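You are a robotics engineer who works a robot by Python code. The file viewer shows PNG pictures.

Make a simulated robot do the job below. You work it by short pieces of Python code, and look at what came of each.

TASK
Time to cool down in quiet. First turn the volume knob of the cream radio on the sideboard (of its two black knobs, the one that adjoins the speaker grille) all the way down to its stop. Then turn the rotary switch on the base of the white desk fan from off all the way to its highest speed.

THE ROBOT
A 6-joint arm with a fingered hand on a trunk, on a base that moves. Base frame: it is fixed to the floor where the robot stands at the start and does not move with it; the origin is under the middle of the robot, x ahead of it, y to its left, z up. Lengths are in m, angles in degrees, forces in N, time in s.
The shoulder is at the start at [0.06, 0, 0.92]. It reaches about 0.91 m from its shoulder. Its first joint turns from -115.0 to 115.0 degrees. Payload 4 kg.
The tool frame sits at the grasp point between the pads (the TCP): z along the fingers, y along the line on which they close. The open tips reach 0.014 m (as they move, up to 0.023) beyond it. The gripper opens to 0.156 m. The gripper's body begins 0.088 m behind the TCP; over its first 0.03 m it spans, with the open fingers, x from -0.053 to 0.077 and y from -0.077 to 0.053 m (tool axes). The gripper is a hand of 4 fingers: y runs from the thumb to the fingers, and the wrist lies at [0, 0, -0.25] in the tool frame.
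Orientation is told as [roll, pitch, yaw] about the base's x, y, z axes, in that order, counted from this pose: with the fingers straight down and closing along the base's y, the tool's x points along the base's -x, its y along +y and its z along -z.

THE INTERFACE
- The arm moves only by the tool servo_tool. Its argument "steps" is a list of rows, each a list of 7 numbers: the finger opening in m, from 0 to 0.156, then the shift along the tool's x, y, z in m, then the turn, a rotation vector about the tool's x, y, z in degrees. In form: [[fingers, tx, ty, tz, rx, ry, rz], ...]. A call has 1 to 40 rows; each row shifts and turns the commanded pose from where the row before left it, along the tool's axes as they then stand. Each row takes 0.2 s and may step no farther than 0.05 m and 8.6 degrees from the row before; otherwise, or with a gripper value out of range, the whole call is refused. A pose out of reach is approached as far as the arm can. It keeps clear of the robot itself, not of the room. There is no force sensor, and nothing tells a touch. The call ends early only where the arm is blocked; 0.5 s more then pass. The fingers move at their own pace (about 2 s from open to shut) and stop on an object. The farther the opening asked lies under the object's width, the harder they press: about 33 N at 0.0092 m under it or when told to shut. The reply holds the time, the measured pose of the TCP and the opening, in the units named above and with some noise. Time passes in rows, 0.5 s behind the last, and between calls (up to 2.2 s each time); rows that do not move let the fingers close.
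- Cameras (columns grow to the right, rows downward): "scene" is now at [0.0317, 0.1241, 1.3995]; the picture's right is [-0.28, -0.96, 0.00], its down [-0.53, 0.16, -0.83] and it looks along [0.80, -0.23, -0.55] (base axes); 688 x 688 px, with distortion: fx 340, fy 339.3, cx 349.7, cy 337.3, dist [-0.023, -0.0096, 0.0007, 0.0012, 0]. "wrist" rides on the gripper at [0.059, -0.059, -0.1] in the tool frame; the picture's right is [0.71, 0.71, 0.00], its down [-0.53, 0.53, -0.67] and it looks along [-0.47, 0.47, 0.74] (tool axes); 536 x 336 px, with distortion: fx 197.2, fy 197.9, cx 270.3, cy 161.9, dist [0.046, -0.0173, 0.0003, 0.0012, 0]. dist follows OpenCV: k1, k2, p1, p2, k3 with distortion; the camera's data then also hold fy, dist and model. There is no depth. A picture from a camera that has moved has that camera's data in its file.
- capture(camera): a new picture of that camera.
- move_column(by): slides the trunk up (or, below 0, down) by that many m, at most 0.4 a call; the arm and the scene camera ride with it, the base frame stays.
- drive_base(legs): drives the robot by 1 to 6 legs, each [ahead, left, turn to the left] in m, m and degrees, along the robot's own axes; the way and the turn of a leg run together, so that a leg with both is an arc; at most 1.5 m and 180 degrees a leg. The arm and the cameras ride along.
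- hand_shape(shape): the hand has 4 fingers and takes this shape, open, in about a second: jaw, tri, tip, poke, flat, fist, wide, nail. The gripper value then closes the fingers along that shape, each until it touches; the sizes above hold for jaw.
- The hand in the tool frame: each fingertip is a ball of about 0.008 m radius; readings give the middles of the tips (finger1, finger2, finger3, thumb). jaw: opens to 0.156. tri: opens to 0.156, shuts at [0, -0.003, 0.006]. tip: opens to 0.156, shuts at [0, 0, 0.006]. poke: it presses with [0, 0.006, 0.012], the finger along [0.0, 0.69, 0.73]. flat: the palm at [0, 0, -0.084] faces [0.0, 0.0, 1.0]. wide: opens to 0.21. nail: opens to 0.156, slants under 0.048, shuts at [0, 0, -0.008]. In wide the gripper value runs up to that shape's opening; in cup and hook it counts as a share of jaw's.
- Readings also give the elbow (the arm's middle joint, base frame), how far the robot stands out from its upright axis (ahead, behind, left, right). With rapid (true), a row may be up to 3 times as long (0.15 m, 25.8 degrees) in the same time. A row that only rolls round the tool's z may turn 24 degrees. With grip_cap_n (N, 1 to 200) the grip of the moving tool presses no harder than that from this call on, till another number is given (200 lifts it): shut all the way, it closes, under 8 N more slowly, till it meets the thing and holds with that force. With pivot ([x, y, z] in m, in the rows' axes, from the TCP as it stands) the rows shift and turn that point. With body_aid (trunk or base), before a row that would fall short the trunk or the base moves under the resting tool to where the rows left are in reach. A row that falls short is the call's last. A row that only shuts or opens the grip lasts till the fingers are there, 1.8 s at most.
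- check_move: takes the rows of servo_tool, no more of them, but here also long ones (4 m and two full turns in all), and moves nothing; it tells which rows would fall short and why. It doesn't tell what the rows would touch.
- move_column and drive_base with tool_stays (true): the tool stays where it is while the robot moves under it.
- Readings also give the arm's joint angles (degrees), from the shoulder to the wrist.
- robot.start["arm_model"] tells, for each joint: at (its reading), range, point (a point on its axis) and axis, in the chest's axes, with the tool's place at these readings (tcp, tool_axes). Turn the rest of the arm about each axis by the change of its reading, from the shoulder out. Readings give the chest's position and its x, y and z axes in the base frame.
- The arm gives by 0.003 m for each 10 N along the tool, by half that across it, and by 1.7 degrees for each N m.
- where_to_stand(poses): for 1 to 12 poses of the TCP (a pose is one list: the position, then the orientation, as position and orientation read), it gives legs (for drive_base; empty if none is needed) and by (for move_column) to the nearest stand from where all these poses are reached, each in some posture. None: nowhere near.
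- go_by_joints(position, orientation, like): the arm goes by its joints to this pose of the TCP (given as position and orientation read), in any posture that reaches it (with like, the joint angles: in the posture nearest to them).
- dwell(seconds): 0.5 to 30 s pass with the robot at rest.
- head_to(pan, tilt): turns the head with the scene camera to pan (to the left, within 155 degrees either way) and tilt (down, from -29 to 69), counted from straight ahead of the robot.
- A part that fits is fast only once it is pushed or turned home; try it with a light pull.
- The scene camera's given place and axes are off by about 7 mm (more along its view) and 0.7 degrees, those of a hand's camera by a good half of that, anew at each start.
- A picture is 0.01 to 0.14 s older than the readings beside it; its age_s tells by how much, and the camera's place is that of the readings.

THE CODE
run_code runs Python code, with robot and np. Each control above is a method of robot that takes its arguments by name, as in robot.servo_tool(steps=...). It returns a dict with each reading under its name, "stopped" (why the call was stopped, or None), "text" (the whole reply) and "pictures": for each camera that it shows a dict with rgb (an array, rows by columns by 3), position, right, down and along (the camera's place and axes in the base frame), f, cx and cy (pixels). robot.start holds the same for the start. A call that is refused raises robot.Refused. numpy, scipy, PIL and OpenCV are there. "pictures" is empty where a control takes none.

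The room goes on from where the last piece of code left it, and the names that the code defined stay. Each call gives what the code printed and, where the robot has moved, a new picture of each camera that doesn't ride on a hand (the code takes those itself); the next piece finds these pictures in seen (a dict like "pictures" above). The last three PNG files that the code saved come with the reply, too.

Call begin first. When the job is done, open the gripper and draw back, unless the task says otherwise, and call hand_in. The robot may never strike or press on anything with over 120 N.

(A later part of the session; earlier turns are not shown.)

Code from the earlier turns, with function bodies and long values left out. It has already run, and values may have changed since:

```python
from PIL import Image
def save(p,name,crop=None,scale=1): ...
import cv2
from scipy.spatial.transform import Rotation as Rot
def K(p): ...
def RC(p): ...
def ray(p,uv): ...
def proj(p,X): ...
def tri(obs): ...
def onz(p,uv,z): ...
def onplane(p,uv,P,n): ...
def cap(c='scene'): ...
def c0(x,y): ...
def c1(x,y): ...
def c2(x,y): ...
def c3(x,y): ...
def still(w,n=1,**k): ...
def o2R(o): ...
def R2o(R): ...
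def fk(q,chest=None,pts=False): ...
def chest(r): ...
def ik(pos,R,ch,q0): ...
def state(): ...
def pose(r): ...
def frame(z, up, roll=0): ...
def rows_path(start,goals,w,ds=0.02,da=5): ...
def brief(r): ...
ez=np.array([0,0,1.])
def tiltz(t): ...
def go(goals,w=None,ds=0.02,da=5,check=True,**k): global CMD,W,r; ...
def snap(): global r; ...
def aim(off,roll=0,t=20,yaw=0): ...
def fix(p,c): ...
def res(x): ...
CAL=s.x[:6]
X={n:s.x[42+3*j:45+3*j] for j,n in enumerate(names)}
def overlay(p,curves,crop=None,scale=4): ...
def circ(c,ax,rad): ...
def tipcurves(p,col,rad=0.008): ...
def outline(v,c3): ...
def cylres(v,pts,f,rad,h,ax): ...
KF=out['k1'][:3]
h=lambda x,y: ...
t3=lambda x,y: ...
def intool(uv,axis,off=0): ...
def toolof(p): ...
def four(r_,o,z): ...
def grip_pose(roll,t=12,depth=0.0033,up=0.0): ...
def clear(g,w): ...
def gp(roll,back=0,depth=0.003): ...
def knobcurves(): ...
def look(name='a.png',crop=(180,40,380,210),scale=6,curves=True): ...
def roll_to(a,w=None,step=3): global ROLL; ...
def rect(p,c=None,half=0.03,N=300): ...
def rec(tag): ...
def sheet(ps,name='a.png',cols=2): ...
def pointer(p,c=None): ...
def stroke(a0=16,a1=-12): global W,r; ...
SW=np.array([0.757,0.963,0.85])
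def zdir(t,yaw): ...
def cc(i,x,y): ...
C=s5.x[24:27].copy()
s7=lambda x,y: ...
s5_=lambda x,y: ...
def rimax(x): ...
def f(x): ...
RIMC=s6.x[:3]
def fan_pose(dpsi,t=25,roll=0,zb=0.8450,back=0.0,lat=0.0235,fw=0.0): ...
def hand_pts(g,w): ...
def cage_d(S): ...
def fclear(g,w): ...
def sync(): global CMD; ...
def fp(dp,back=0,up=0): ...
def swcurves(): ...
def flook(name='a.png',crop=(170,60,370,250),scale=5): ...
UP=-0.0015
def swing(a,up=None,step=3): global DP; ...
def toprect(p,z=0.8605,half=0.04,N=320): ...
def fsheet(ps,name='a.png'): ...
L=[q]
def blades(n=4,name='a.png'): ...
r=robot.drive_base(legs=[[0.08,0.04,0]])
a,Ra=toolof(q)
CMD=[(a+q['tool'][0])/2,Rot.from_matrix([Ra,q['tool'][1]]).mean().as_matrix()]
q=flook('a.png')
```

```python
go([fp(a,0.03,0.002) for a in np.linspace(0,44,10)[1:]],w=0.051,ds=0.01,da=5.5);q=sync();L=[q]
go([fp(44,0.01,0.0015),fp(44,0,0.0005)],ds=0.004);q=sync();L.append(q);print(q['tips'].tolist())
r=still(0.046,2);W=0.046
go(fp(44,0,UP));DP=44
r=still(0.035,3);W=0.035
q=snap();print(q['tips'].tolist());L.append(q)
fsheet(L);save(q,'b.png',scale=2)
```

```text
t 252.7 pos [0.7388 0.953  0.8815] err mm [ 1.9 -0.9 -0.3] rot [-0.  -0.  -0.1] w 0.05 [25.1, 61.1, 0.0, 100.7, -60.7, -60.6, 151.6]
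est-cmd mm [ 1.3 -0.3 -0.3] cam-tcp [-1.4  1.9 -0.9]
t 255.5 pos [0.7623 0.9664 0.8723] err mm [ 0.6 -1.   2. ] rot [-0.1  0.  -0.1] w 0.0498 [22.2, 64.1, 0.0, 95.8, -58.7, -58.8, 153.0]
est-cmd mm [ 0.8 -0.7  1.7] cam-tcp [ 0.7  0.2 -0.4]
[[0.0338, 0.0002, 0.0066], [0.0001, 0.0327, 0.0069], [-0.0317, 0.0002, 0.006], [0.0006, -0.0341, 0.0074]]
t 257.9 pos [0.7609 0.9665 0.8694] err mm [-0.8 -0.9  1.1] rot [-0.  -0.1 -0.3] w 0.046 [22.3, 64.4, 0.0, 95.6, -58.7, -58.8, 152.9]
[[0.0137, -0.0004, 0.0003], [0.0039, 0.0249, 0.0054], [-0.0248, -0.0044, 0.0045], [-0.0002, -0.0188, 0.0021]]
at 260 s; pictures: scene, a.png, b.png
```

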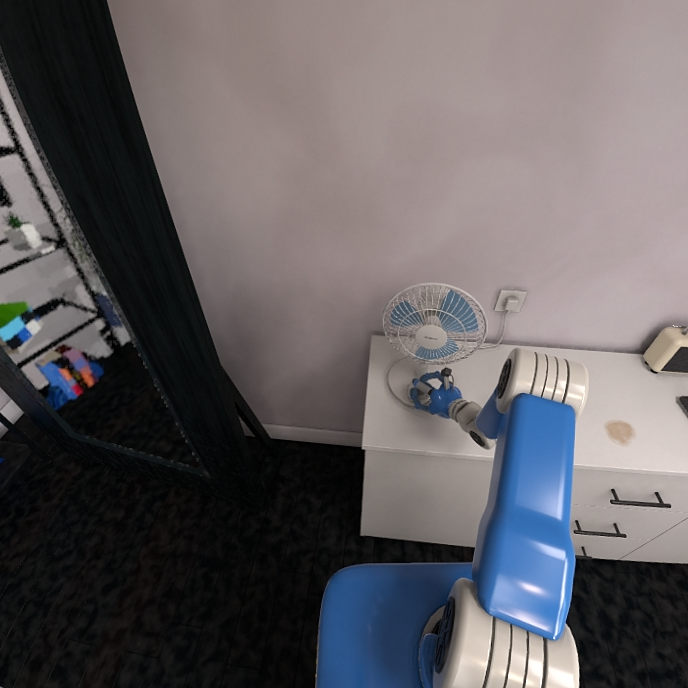

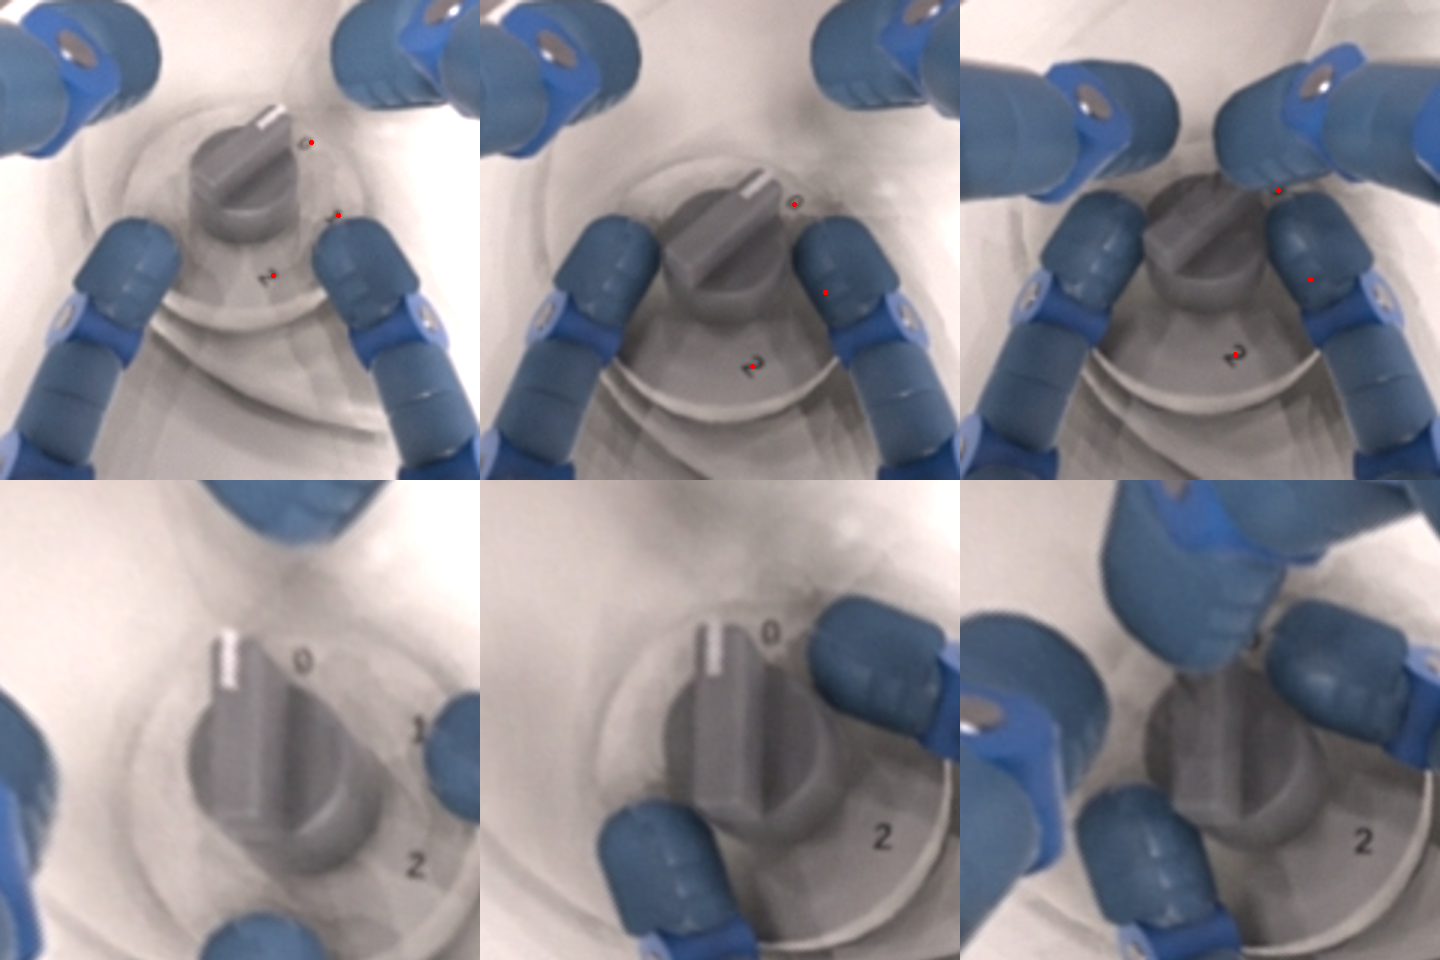

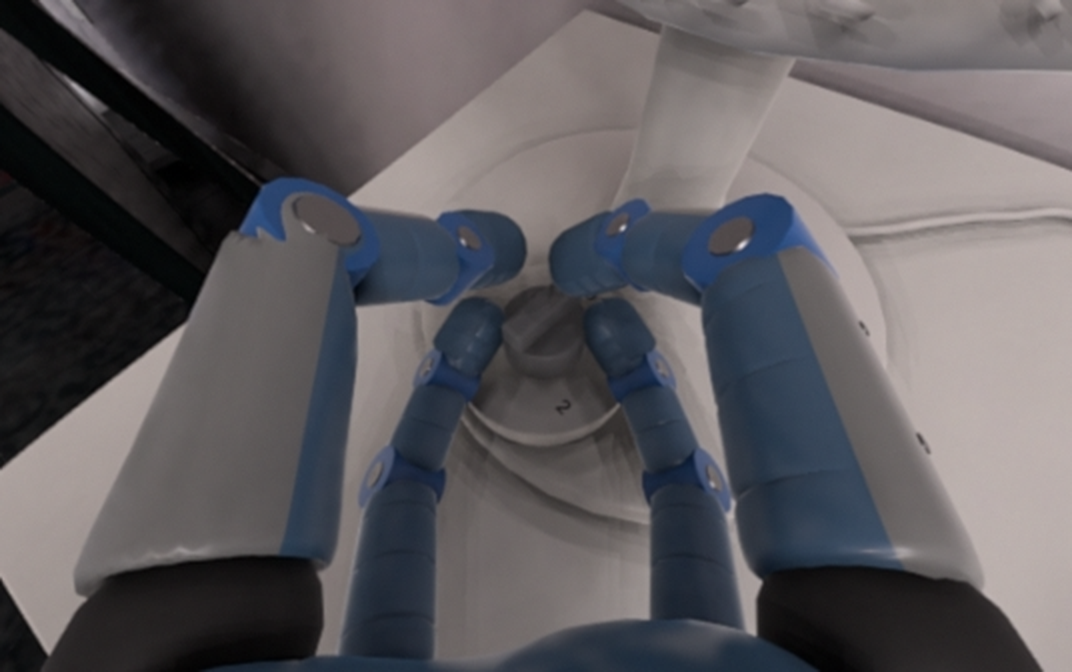

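```python
L=[]
for a in (10,-20,-46):
    swing(a);q=snap();print(q['tips'].tolist());L.append(q)
fsheet(L)
```

```text
t 262.7 pos [0.7625 0.9654 0.8651] err mm [ 0.5 -0.8 -3.2] rot [ 0.2 -0.3  0.2] w 0.0386 [5.4, 60.8, 0.0, 108.3, -0.2, -59.5, 135.4]
[[0.0137, -0.0004, 0.0003], [0.0054, 0.0243, 0.0038], [-0.0241, -0.0052, 0.0036], [-0.0002, -0.0188, 0.0021]]
t 265.7 pos [0.7622 0.9639 0.8712] err mm [ 0.6 -1.2  2.9] rot [-0.1  0.1  0.2] w 0.0349 [-10.2, 63.6, 0.0, 97.8, 52.7, -58.3, 119.5]
[[0.0254, 0.0002, 0.0061], [0.0009, 0.0281, 0.0067], [-0.0276, -0.0009, 0.0067], [-0.0005, -0.0247, 0.0063]]
t 269.1 pos [0.7614 0.9636 0.8708] err mm [ 0.6 -0.9  2.5] rot [ 0.  -0.3  0.4] w 0.0348 [-16.0, 72.9, 0.0, 73.4, 91.0, -66.8, 99.4]
[[0.0254, 0.0002, 0.0061], [-0.0002, 0.0256, 0.0069], [-0.0272, -0.0012, 0.0066], [-0.0005, -0.0247, 0.0063]]
at 270 s; pictures: scene, a.png
```

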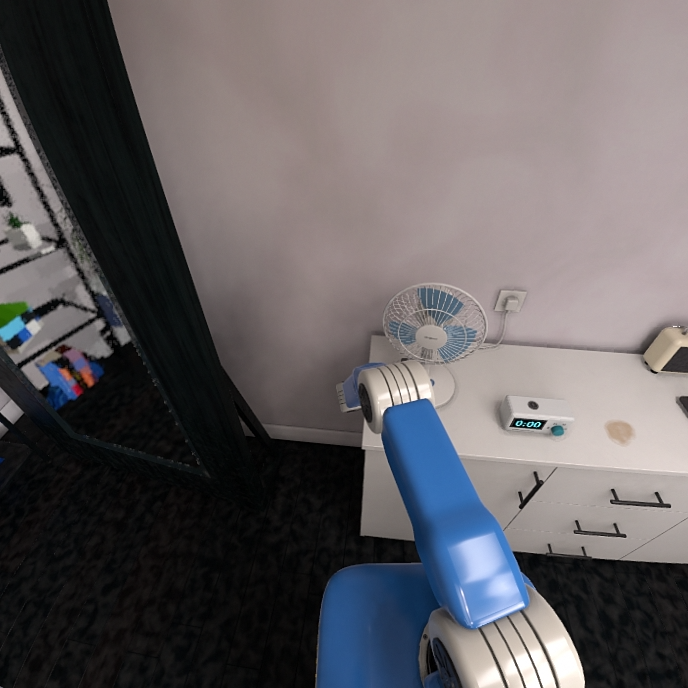

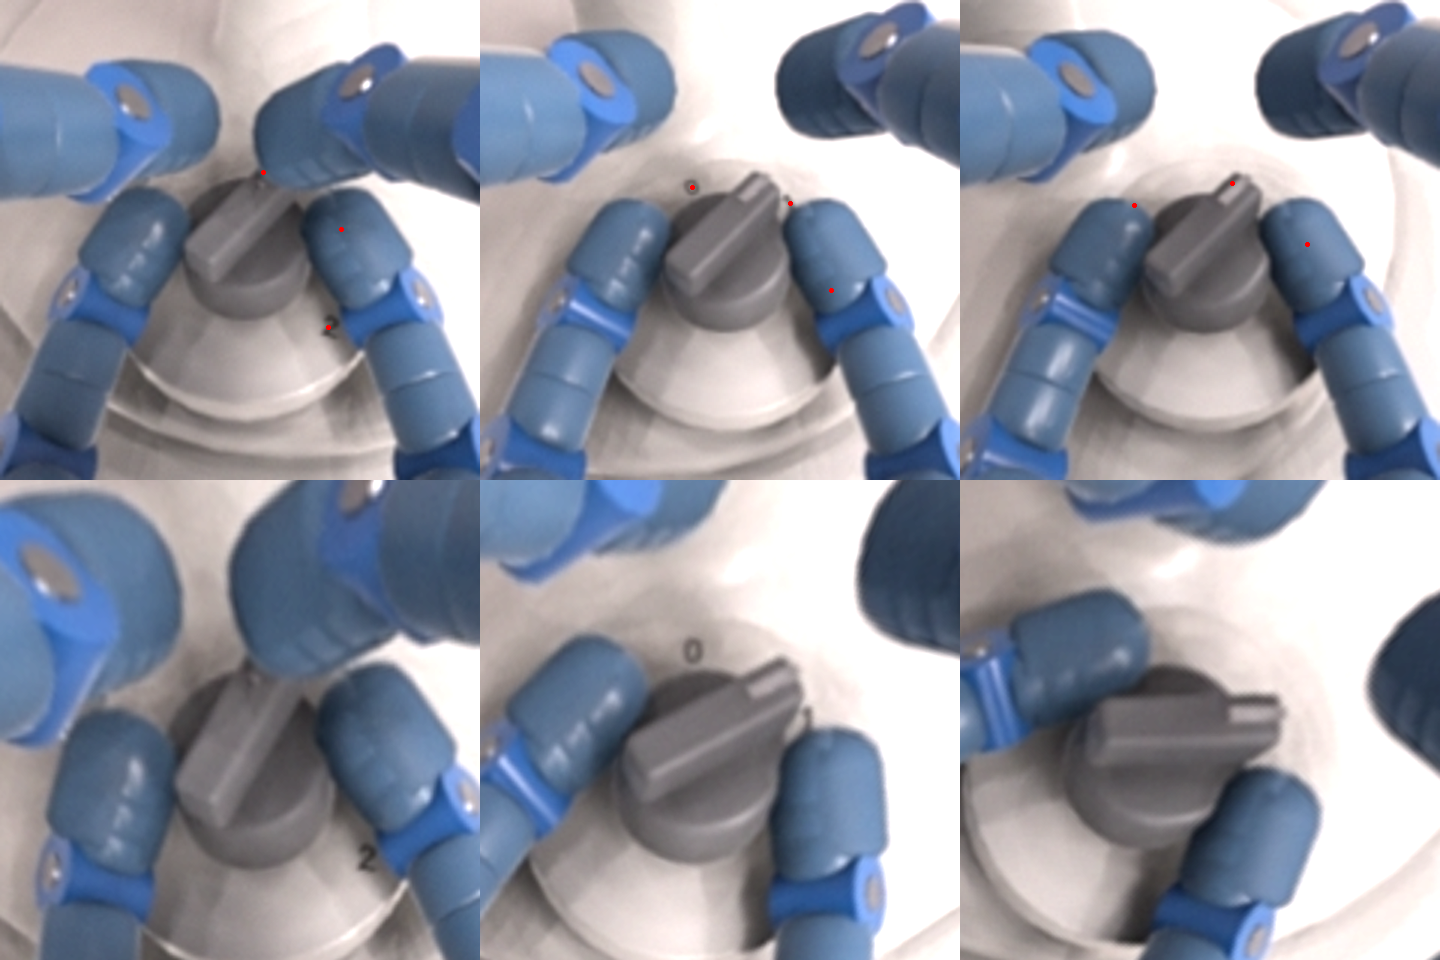

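```python
L=[]
CMD[0]=CMD[0]+0.0022*ez
swing(-54);q=snap();print(q['tips'].tolist());L.append(q)
r=still(0.047,1);W=0.047
q=cap('wrist');L.append(q)
r=robot.dwell(seconds=2)
q=snap();L.append(q);print(q['tips'].tolist())
fsheet(L)
```

```text
t 273.5 pos [0.7612 0.9632 0.8704] err mm [ 0.7 -1.1  2.1] rot [-0.3 -0.  -0. ] w 0.0349 [-16.5, 78.2, 0.0, 61.5, 100.2, -72.7, 92.4]
[[0.0254, 0.0002, 0.0061], [0.0003, 0.0267, 0.0061], [-0.0263, -0.0015, 0.0066], [-0.0005, -0.0247, 0.0063]]
[[0.0311, 0.0003, 0.0059], [-0.0019, 0.0304, 0.0064], [-0.0294, 0.0012, 0.0061], [-0.0001, -0.0316, 0.0057]]
at 279 s; pictures: scene, a.png
```

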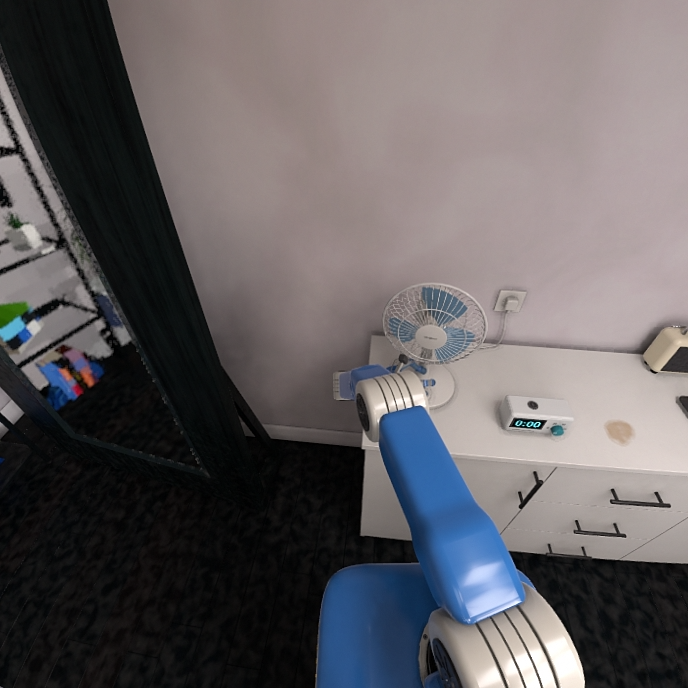

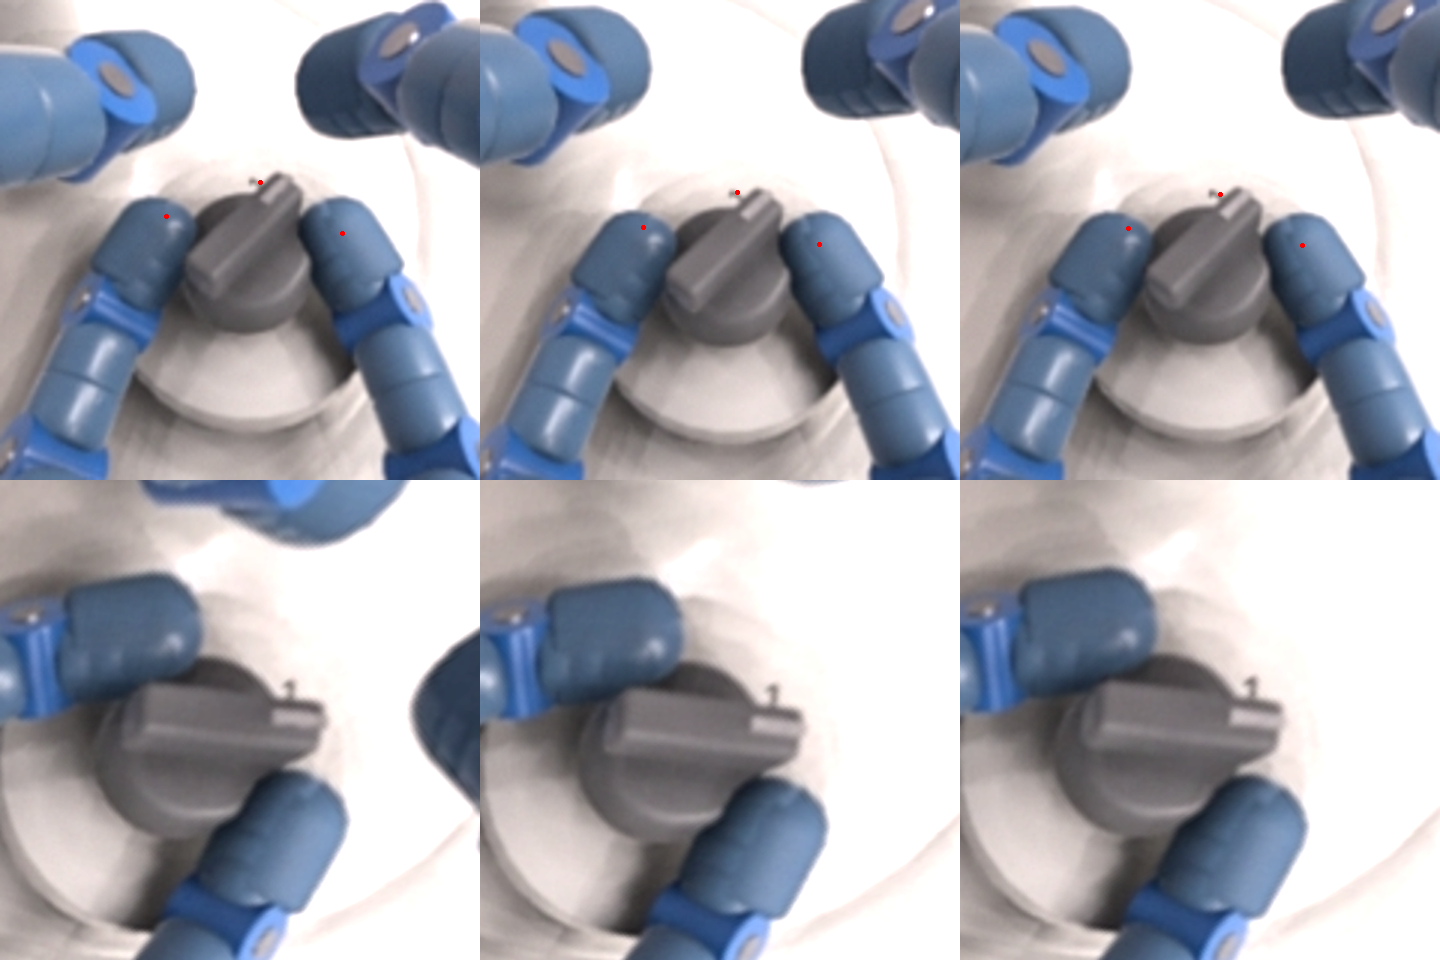

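```python
q=sync();print(CMD[0]-fp(-54,0,0)[0])
go(fp(-54,0,0.0),w=0.054)
q=cap('wrist');L=[q]
r=robot.dwell(seconds=2)
q=sync();L.append(q);print(q['tips'].tolist())
fsheet(L)
```

```text
est-cmd mm [ 1.5 -0.7  2.7] cam-tcp [-1.   0.9 -0.7]
[ 0.001  -0.0005  0.0004]
t 283.2 pos [0.7606 0.9635 0.8717] err mm [ 0.1 -0.8  1.9] rot [-0.2  0.   0.4] w 0.0541 [-16.6, 77.8, 0.0, 61.7, 100.4, -72.8, 92.5]
est-cmd mm [-0.2  1.2  2.2] cam-tcp [-0.4 -0.4  0.5]
[[0.0348, -0.0001, 0.0058], [0.0, 0.0357, 0.0055], [-0.0348, -0.0003, 0.0062], [-0.0009, -0.0351, 0.0059]]
at 287 s; pictures: scene, a.png
```

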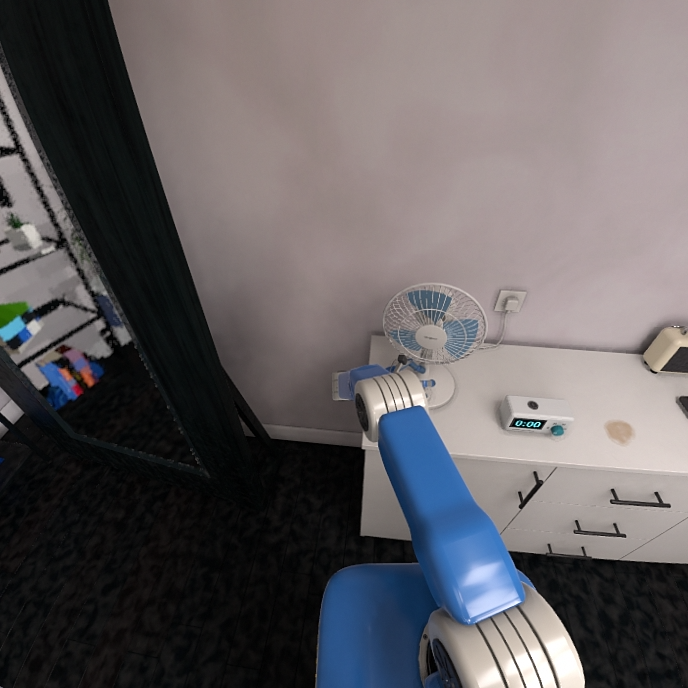

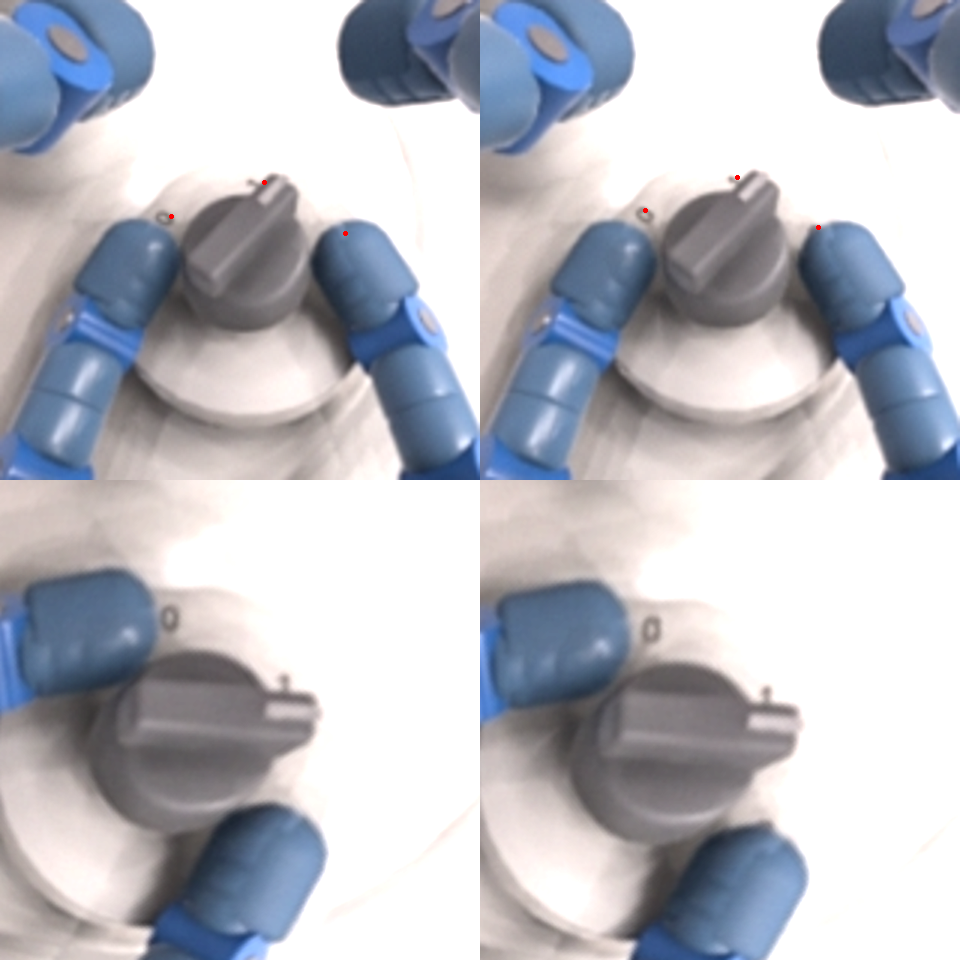

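```python
go([fp(-54,0.008,-0.001),fp(-54,0.035,-0.002)],ds=0.004);q=sync();L=[q]
go([fp(a,0.035,0.0) for a in np.linspace(-54,15,14)[1:]],ds=0.01,da=5.5);q=sync();L.append(q)
fsheet(L)
```

```text
t 291.1 pos [0.7478 0.9944 0.8726] err mm [-1.1 -0.8 -6.8] rot [-0.2  0.  -0.1] w 0.0552 [-19.9, 76.8, 0.0, 63.5, 102.6, -74.7, 93.4]
est-cmd mm [-1.5 -1.3 -7. ] cam-tcp [-0.9 -0.7 -0.6]
t 294.7 pos [0.7291 0.9691 0.8798] err mm [ 0.1  2.5 -1.6] rot [-0.3 -0.   0.1] w 0.0548 [8.6, 57.0, 0.0, 116.0, -8.4, -63.4, 136.2]
est-cmd mm [ 0.6  0.9 -2.3] cam-tcp [ 0.7 -0.7  1.3]
at 295 s; pictures: scene, a.png
```

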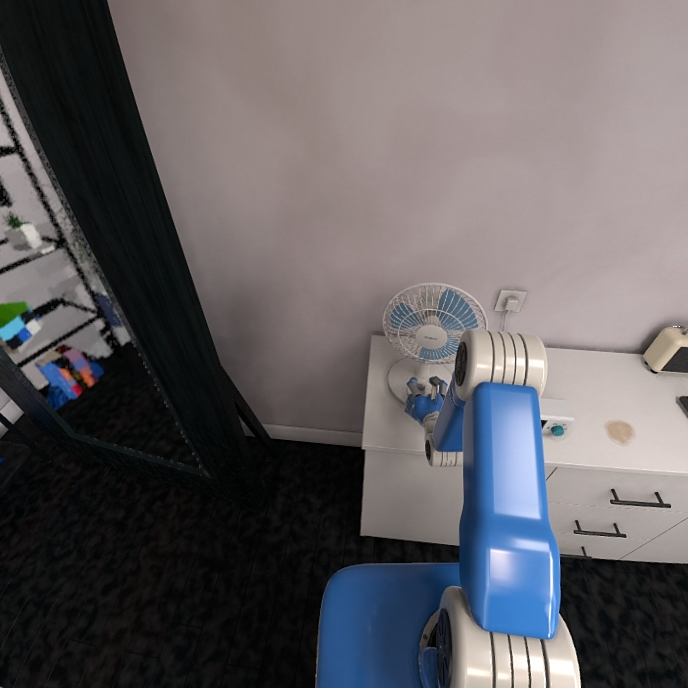

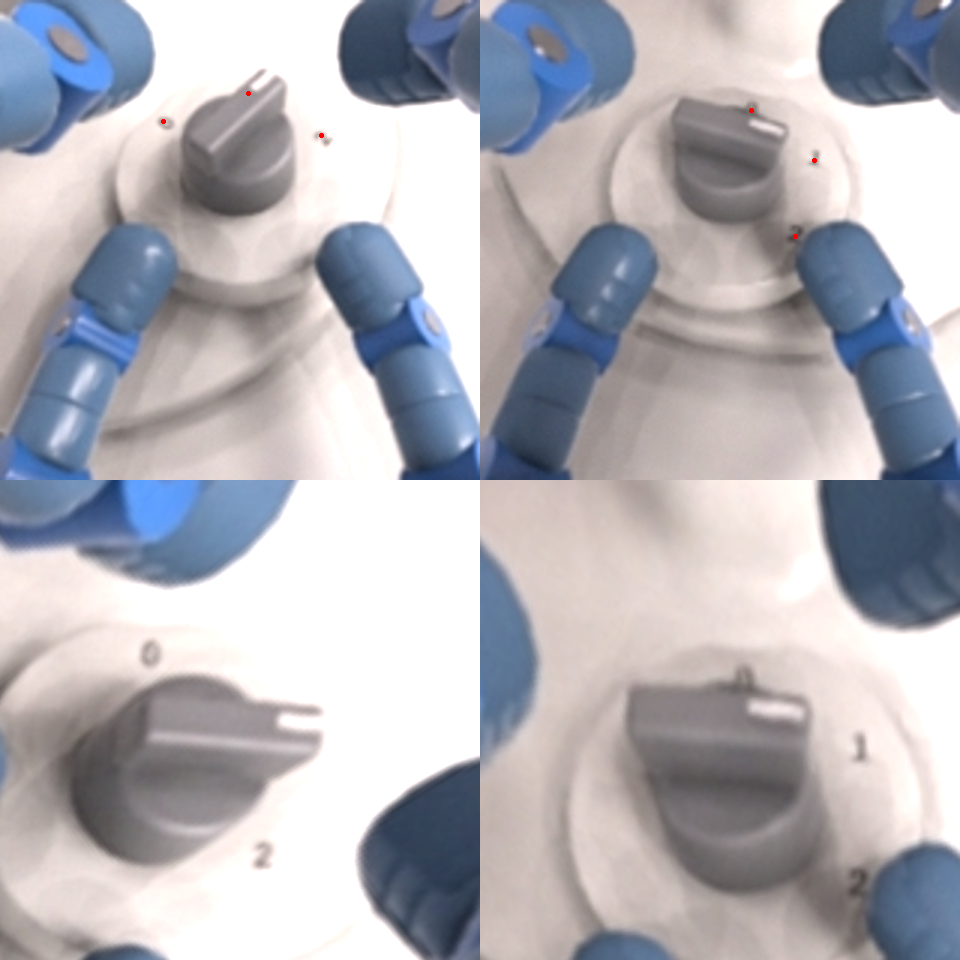

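```python
go([fp(15,0.012,0.001),fp(15,0,0.0)],w=0.056,ds=0.004);q=sync();L=[q];print(q['tips'].tolist())
r=still(0.047,2,grip_cap_n=6);W=0.047
go(fp(15,0,UP));DP=15
r=still(0.035,3);W=0.035
q=snap();print(q['tips'].tolist());L.append(q)
swing(-10);q=snap();print(q['tips'].tolist());L.append(q)
fsheet(L)
```

```text
t 297.7 pos [0.7605 0.966  0.8707] err mm [-1.5 -0.4  0.9] rot [-0.3 -0.1  0.1] w 0.0566 [8.2, 60.1, 0.0, 108.6, -8.3, -59.2, 136.8]
est-cmd mm [-1.4 -0.1  1.8] cam-tcp [0.1 0.4 1. ]
[[0.0363, -0.0002, 0.0066], [0.0006, 0.0358, 0.0057], [-0.0358, -0.0015, 0.006], [0.0007, -0.0368, 0.0058]]
t 300.4 pos [0.7615 0.967  0.8706] err mm [-0.5  0.6  2.3] rot [-0.2 -0.   0.1] w 0.0472 [8.1, 60.4, 0.0, 108.3, -8.2, -59.1, 136.8]
[[0.0171, 0.0003, 0.0025], [0.0042, 0.0252, 0.0053], [-0.0261, -0.004, 0.0045], [-0.0002, -0.0216, 0.004]]
t 305.6 pos [0.7643 0.966  0.8688] err mm [2.5 0.5 0.5] rot [ 0.6 -0.4  0. ] w 0.0356 [-5.7, 61.9, 0.0, 103.7, 34.2, -58.4, 126.7]
[[0.025, 0.0005, 0.0059], [0.0015, 0.0271, 0.007], [-0.0268, -0.001, 0.0072], [0.0002, -0.0266, 0.0069]]
at 307 s; pictures: scene, a.png
```

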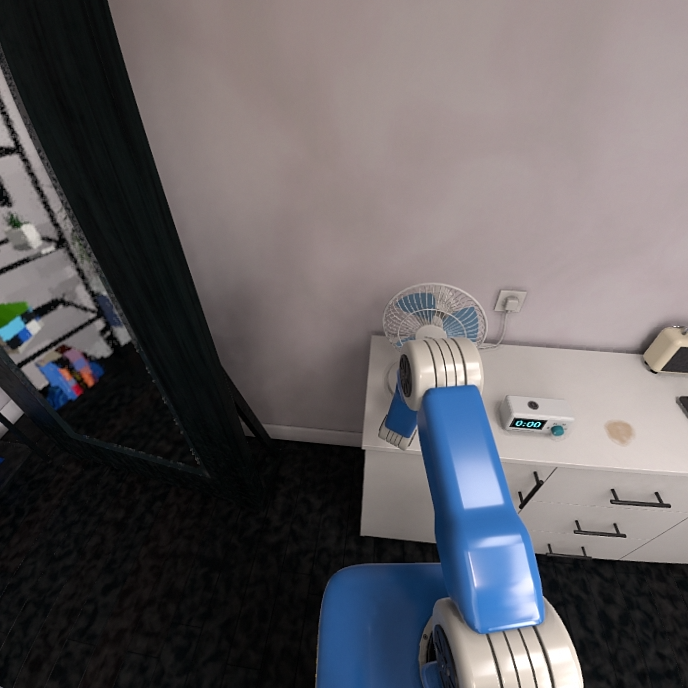

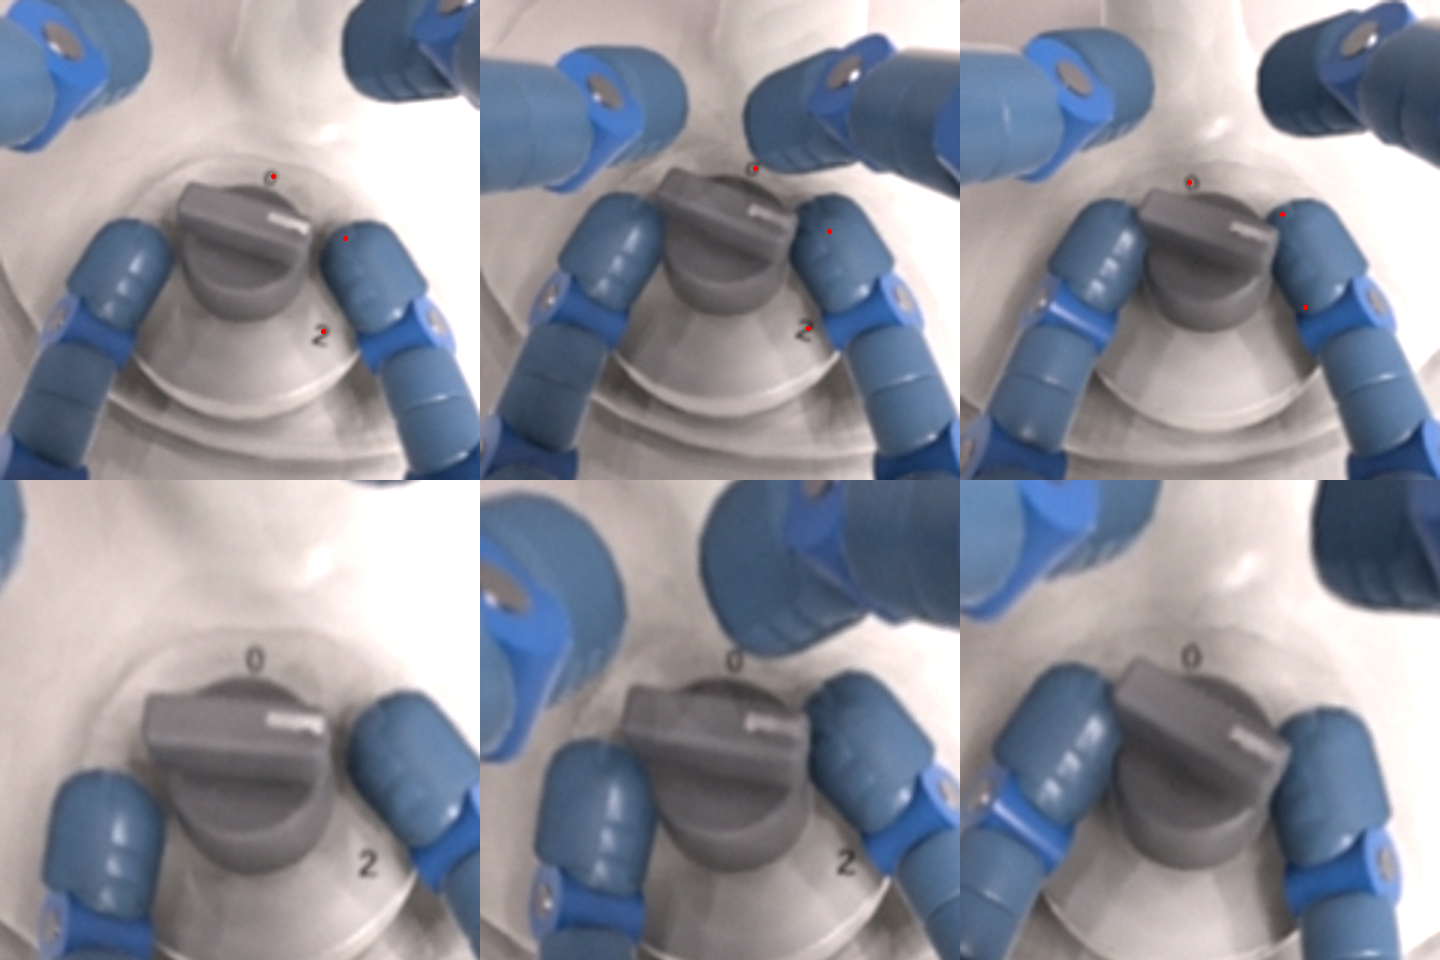

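```python
def ridge_angle(p):
    im=toprect(p,z=0.8605,half=0.03,N=300).astype(float);g=cv2.GaussianBlur(im[...,0],(0,0),1.5)
    t=np.linspace(-.03,.03,300);A,B=np.meshgrid(t,t);rr=np.hypot(A,B)
    gx=cv2.Sobel(g,cv2.CV_64F,1,0);gy=cv2.Sobel(g,cv2.CV_64F,0,1);m=(rr<0.0105)
    a=0.5*np.degrees(np.arctan2(2*(gx*gy)[m].sum(),(gx**2-gy**2)[m].sum()))
    return round(a%180,1)
print([ridge_angle(p) for p in L])
L=[]
for a in (-16,-23):
    swing(a,step=2);q=snap();print(q['tips'].tolist(),ridge_angle(q));L.append(q)
fsheet(L)
```

```text
[np.float64(93.3), np.float64(97.2), np.float64(121.8)]
t 310.1 pos [0.7654 0.9642 0.869 ] err mm [ 3.8 -1.1  0.7] rot [ 0.6 -0.6  0.1] w 0.0355 [-8.2, 62.8, 0.0, 100.7, 44.1, -58.2, 123.3]
[[0.025, 0.0005, 0.0059], [0.0015, 0.0271, 0.007], [-0.0266, -0.0005, 0.007], [0.0002, -0.0266, 0.0069]] 124.0
t 312.5 pos [0.7658 0.9627 0.8695] err mm [ 4.3 -2.3  1.2] rot [ 0.6 -0.4  0.1] w 0.0353 [-10.7, 64.3, 0.0, 95.9, 56.1, -58.3, 118.0]
[[0.025, 0.0005, 0.0059], [0.0012, 0.0254, 0.0061], [-0.0255, 0.0009, 0.0074], [0.0002, -0.0266, 0.0069]] 125.0
at 314 s; pictures: scene, a.png
```

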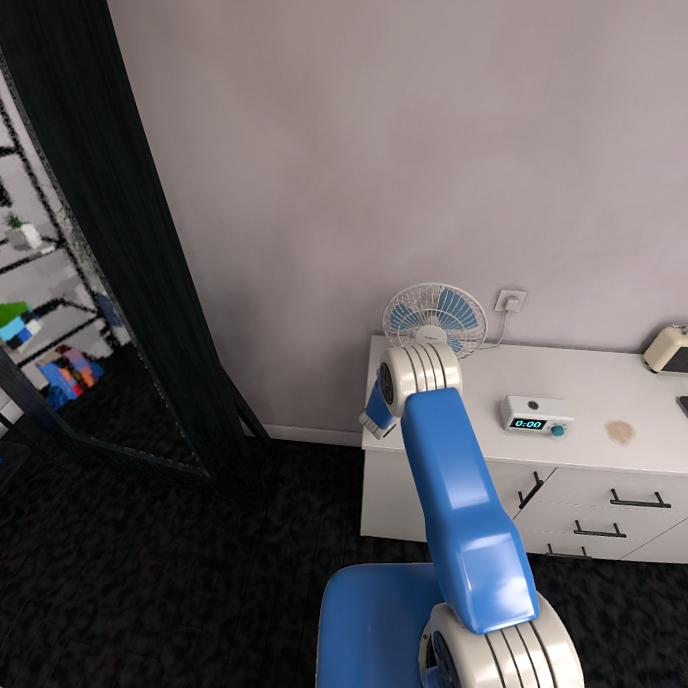

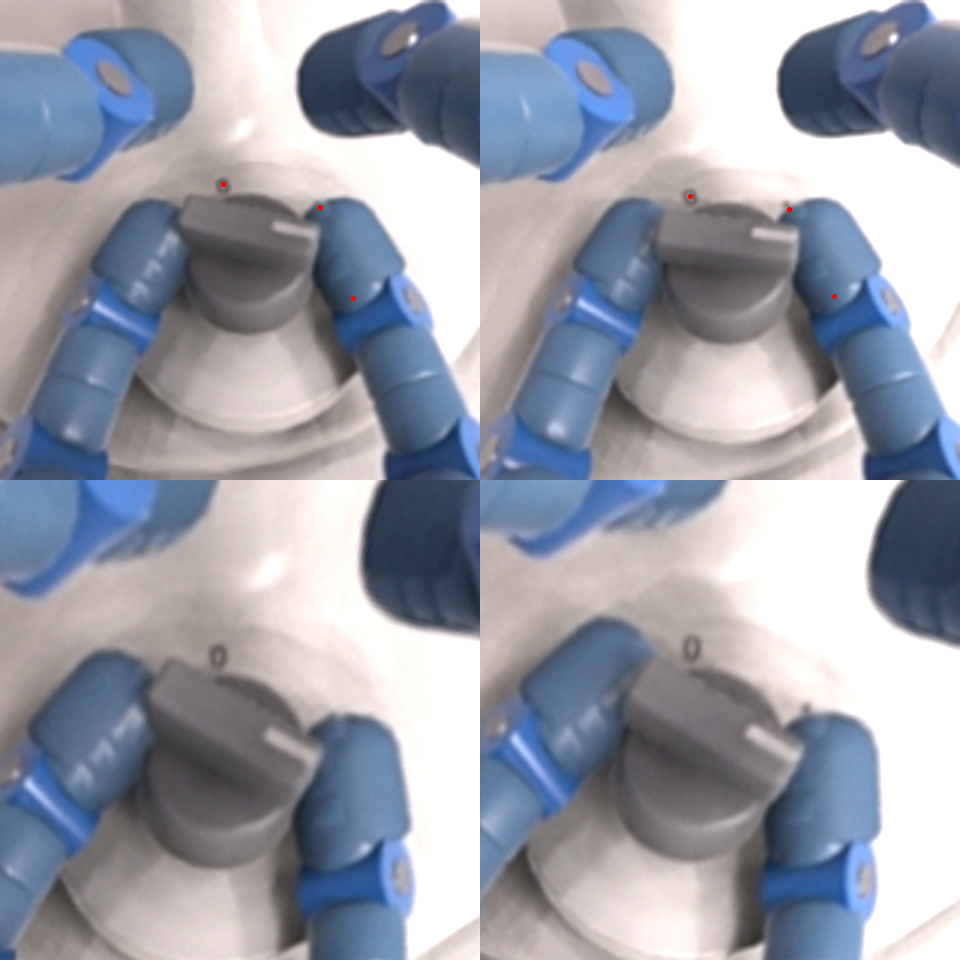

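```python
r=still(0.054,2);W=0.054
q=snap();L=[q];a,_=toolof(q);CMD[0]=(a+q['tool'][0])/2;print(q['tips'].tolist(),ridge_angle(q),CMD[0]-fp(-23)[0])
go((CMD[0]+0.002*ez,CMD[1]),w=0.064);r=still(0.064,2)
q=snap();L.append(q);print(q['tips'].tolist(),ridge_angle(q))
go([fp(-23,0.008,0.002),fp(-23,0.05,0.0)],ds=0.005)
q=sync();L.append(q);print(ridge_angle(q))
fsheet(L)
```

```text
[[0.0349, 0.0, 0.0067], [-0.0029, 0.0291, 0.0043], [-0.0307, 0.0029, 0.0051], [-0.0001, -0.0354, 0.0058]] 122.3 [ 0.0061 -0.0034  0.0042]
t 319.0 pos [0.7637 0.9653 0.8764] err mm [-3.9  3.6  0.4] rot [0.  0.1 0.2] w 0.0647 [-11.3, 63.5, 0.0, 96.2, 57.6, -58.5, 117.0]
[[0.0402, -0.0001, 0.0061], [0.001, 0.0408, 0.006], [-0.0398, 0.0009, 0.0063], [-0.0002, -0.0401, 0.0053]] 125.8
t 324.3 pos [0.7212 0.9994 0.8782] err mm [-3.4  5.1 -8.2] rot [-0.1 -0.2  0.3] w 0.0638 [-16.8, 60.1, 0.0, 104.6, 61.0, -62.2, 121.1]
est-cmd mm [-4.1  3.3 -8.1] cam-tcp [-1.4 -3.1  0.5]
122.4
at 325 s; pictures: scene, a.png
```

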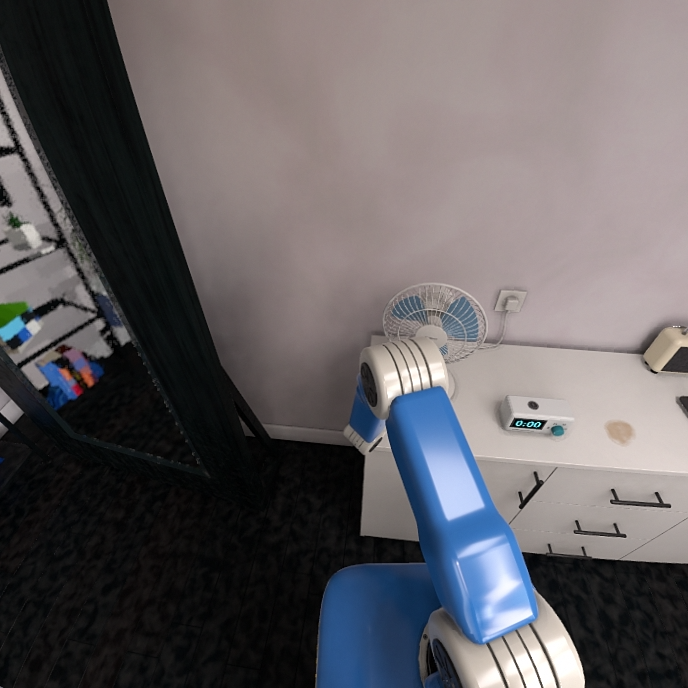

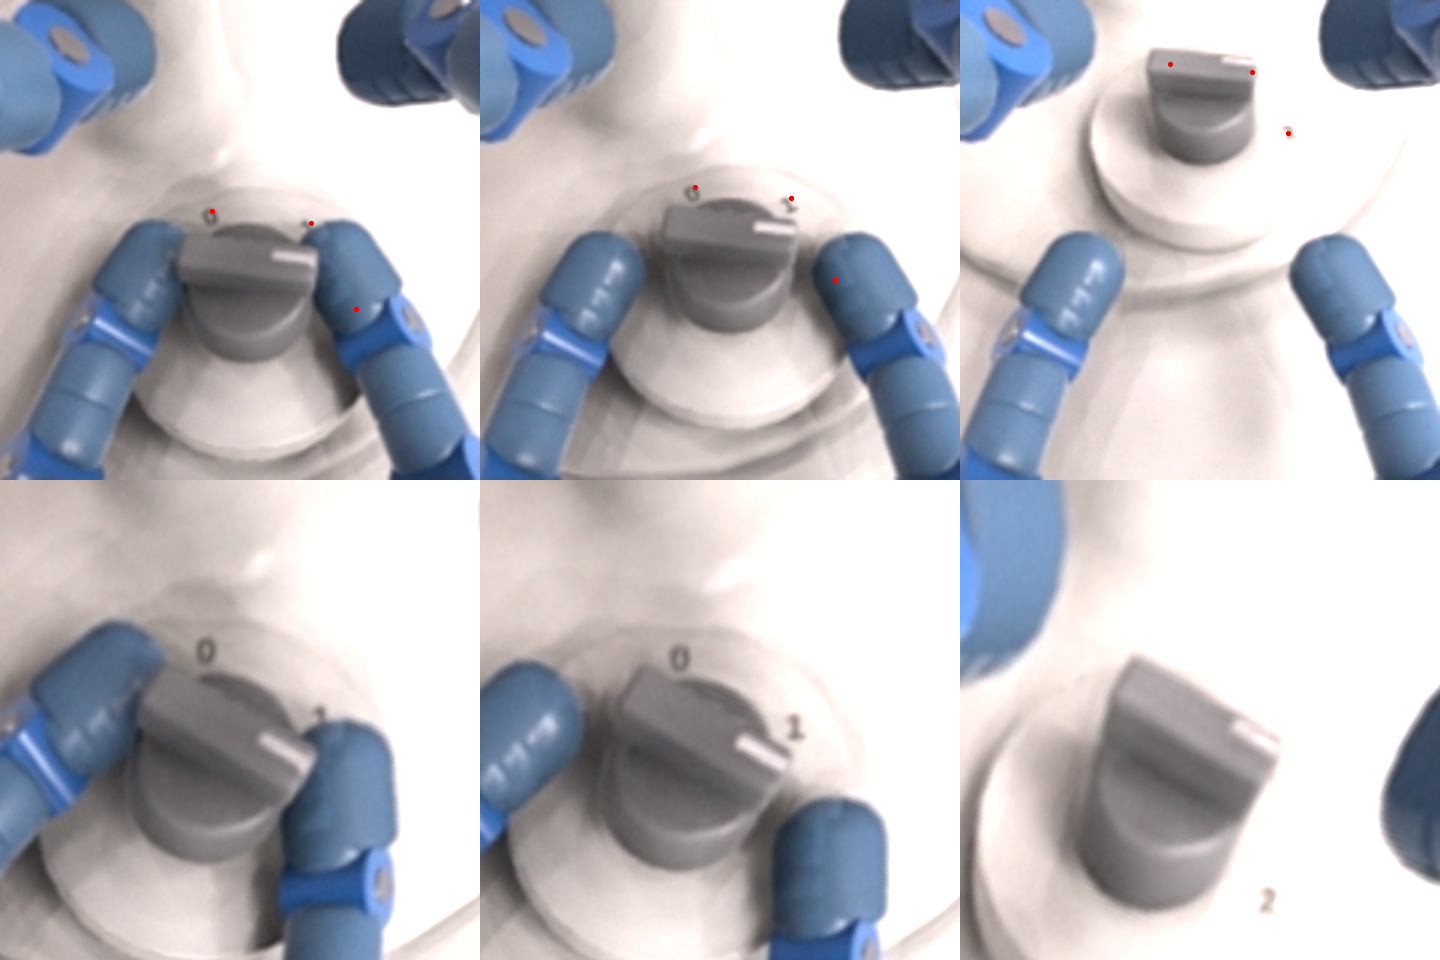

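```python
z=zdir(32,-15);go([fp(-15,0.07,0.015),(SW-0.065*z+0.03*ez,frame(z,ez))],w=0.08,ds=0.015)
r=robot.dwell(seconds=20)
q=snap();print(ridge_angle(q))
qq=fix(q,CAL);c=proj(qq,C+0.01*ez)[0].astype(int)
im=np.array(overlay(qq,[],(c[0]-55,c[1]-50,c[0]+55,c[1]+50),6))
Image.fromarray(np.hstack([im,cv2.resize(toprect(q),(600,600),interpolation=cv2.INTER_CUBIC)])).save('a.png')
go([(CMD[0]-0.10*zdir(0,-15)+0.02*ez,CMD[1]),(np.array([0.55,0.90,1.0]),frame(zdir(32,-15),ez))],ds=0.025)
r=still(0.156,2,grip_cap_n=200);W=0.156
blades(4,'b.png');brief(r)
```

```text
t 329.3 pos [0.7034 0.978  0.9127] err mm [-0.4  0.7 -1.7] rot [-0.2 -0.1 -0.2] w 0.0794 [-1.4, 41.9, 0.0, 123.3, 20.4, -43.6, 128.8]
123.1
t 353.0 pos [0.5918 0.9745 0.9507] err mm [ 41.8  74.5 -49.3] rot [-0.1 -0.1 -0.2] w 0.0794 [-1.2, 27.0, 0.0, 146.7, 17.6, -51.7, 132.7]
{'time_s': 354.7, 'stopped': None, 'position': [0.5922, 0.9742, 0.9508], 'orientation': [-48.2, 36.9, 103.1], 'width': 0.1558, 'joint angles': [-1.3, 27.0, 0.0, 146.7, 17.7, -51.7, 132.6]}
at 359 s; pictures: scene, a.png, b.png
```

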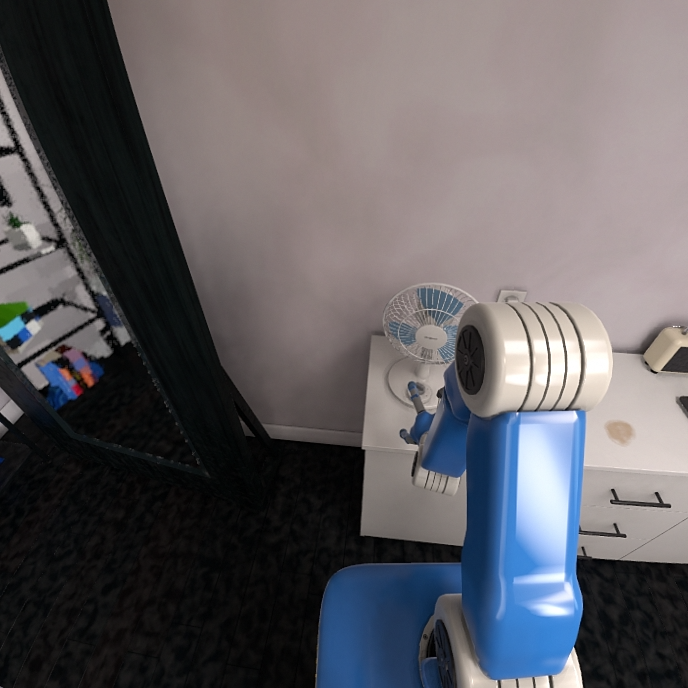

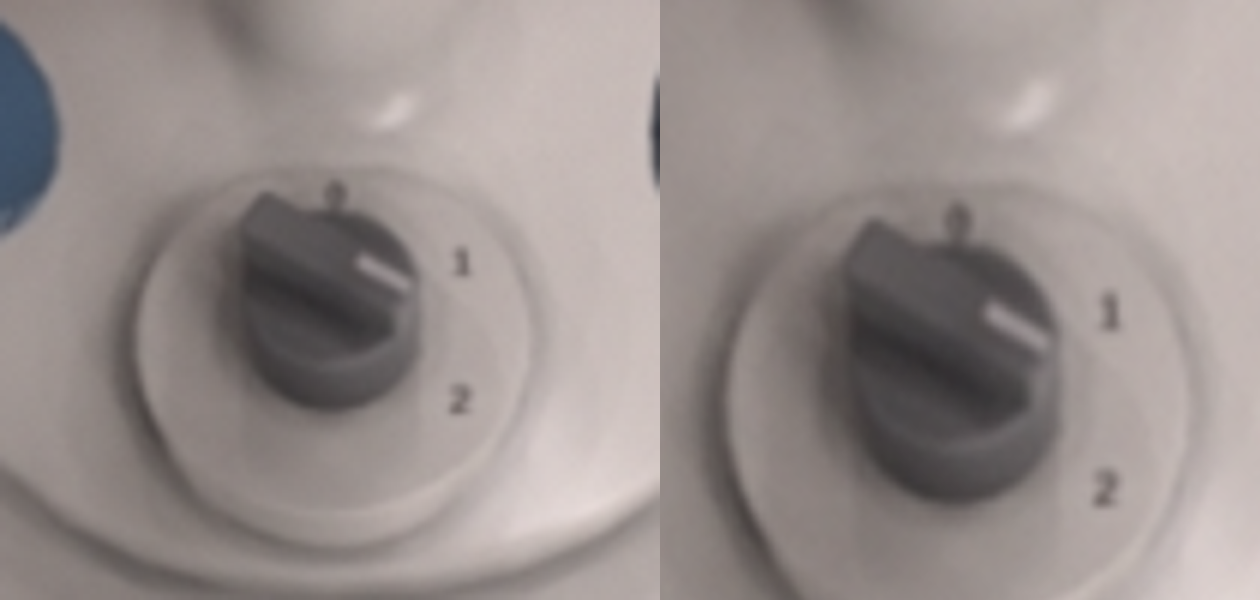

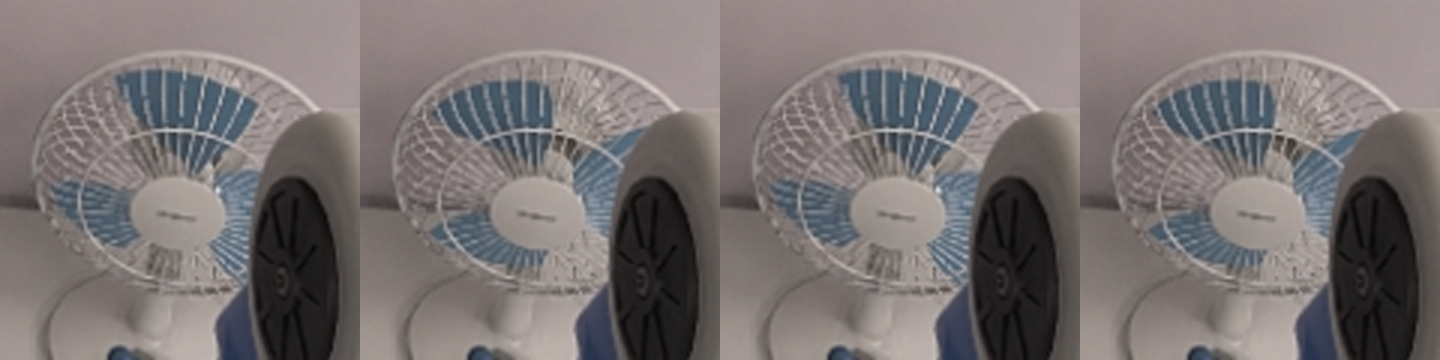

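```python
r=robot.drive_base(legs=[[-0.14,-0.12,0]]);brief(r)
robot.head_to(pan=-15,tilt=38)
pe=cap();c=proj(pe,KF)[0].astype(int);print(c)
overlay(pe,[(X[k][None],'red') for k in ('gTL','gTR','gBR','dTR')],(c[0]-80,c[1]-70,c[0]+80,c[1]+70),6).save('a.png')
save(cap('wrist'),'b.png',scale=2)
```

```text
{'time_s': 364.0, 'stopped': None, 'position': [0.4514, 0.8505, 0.951], 'orientation': [-48.3, 36.8, 102.8], 'width': 0.1558, 'joint angles': [-1.4, 26.9, 0.0, 146.7, 17.9, -51.7, 132.6]}
[546 324]
at 366 s; pictures: scene, a.png, b.png
```

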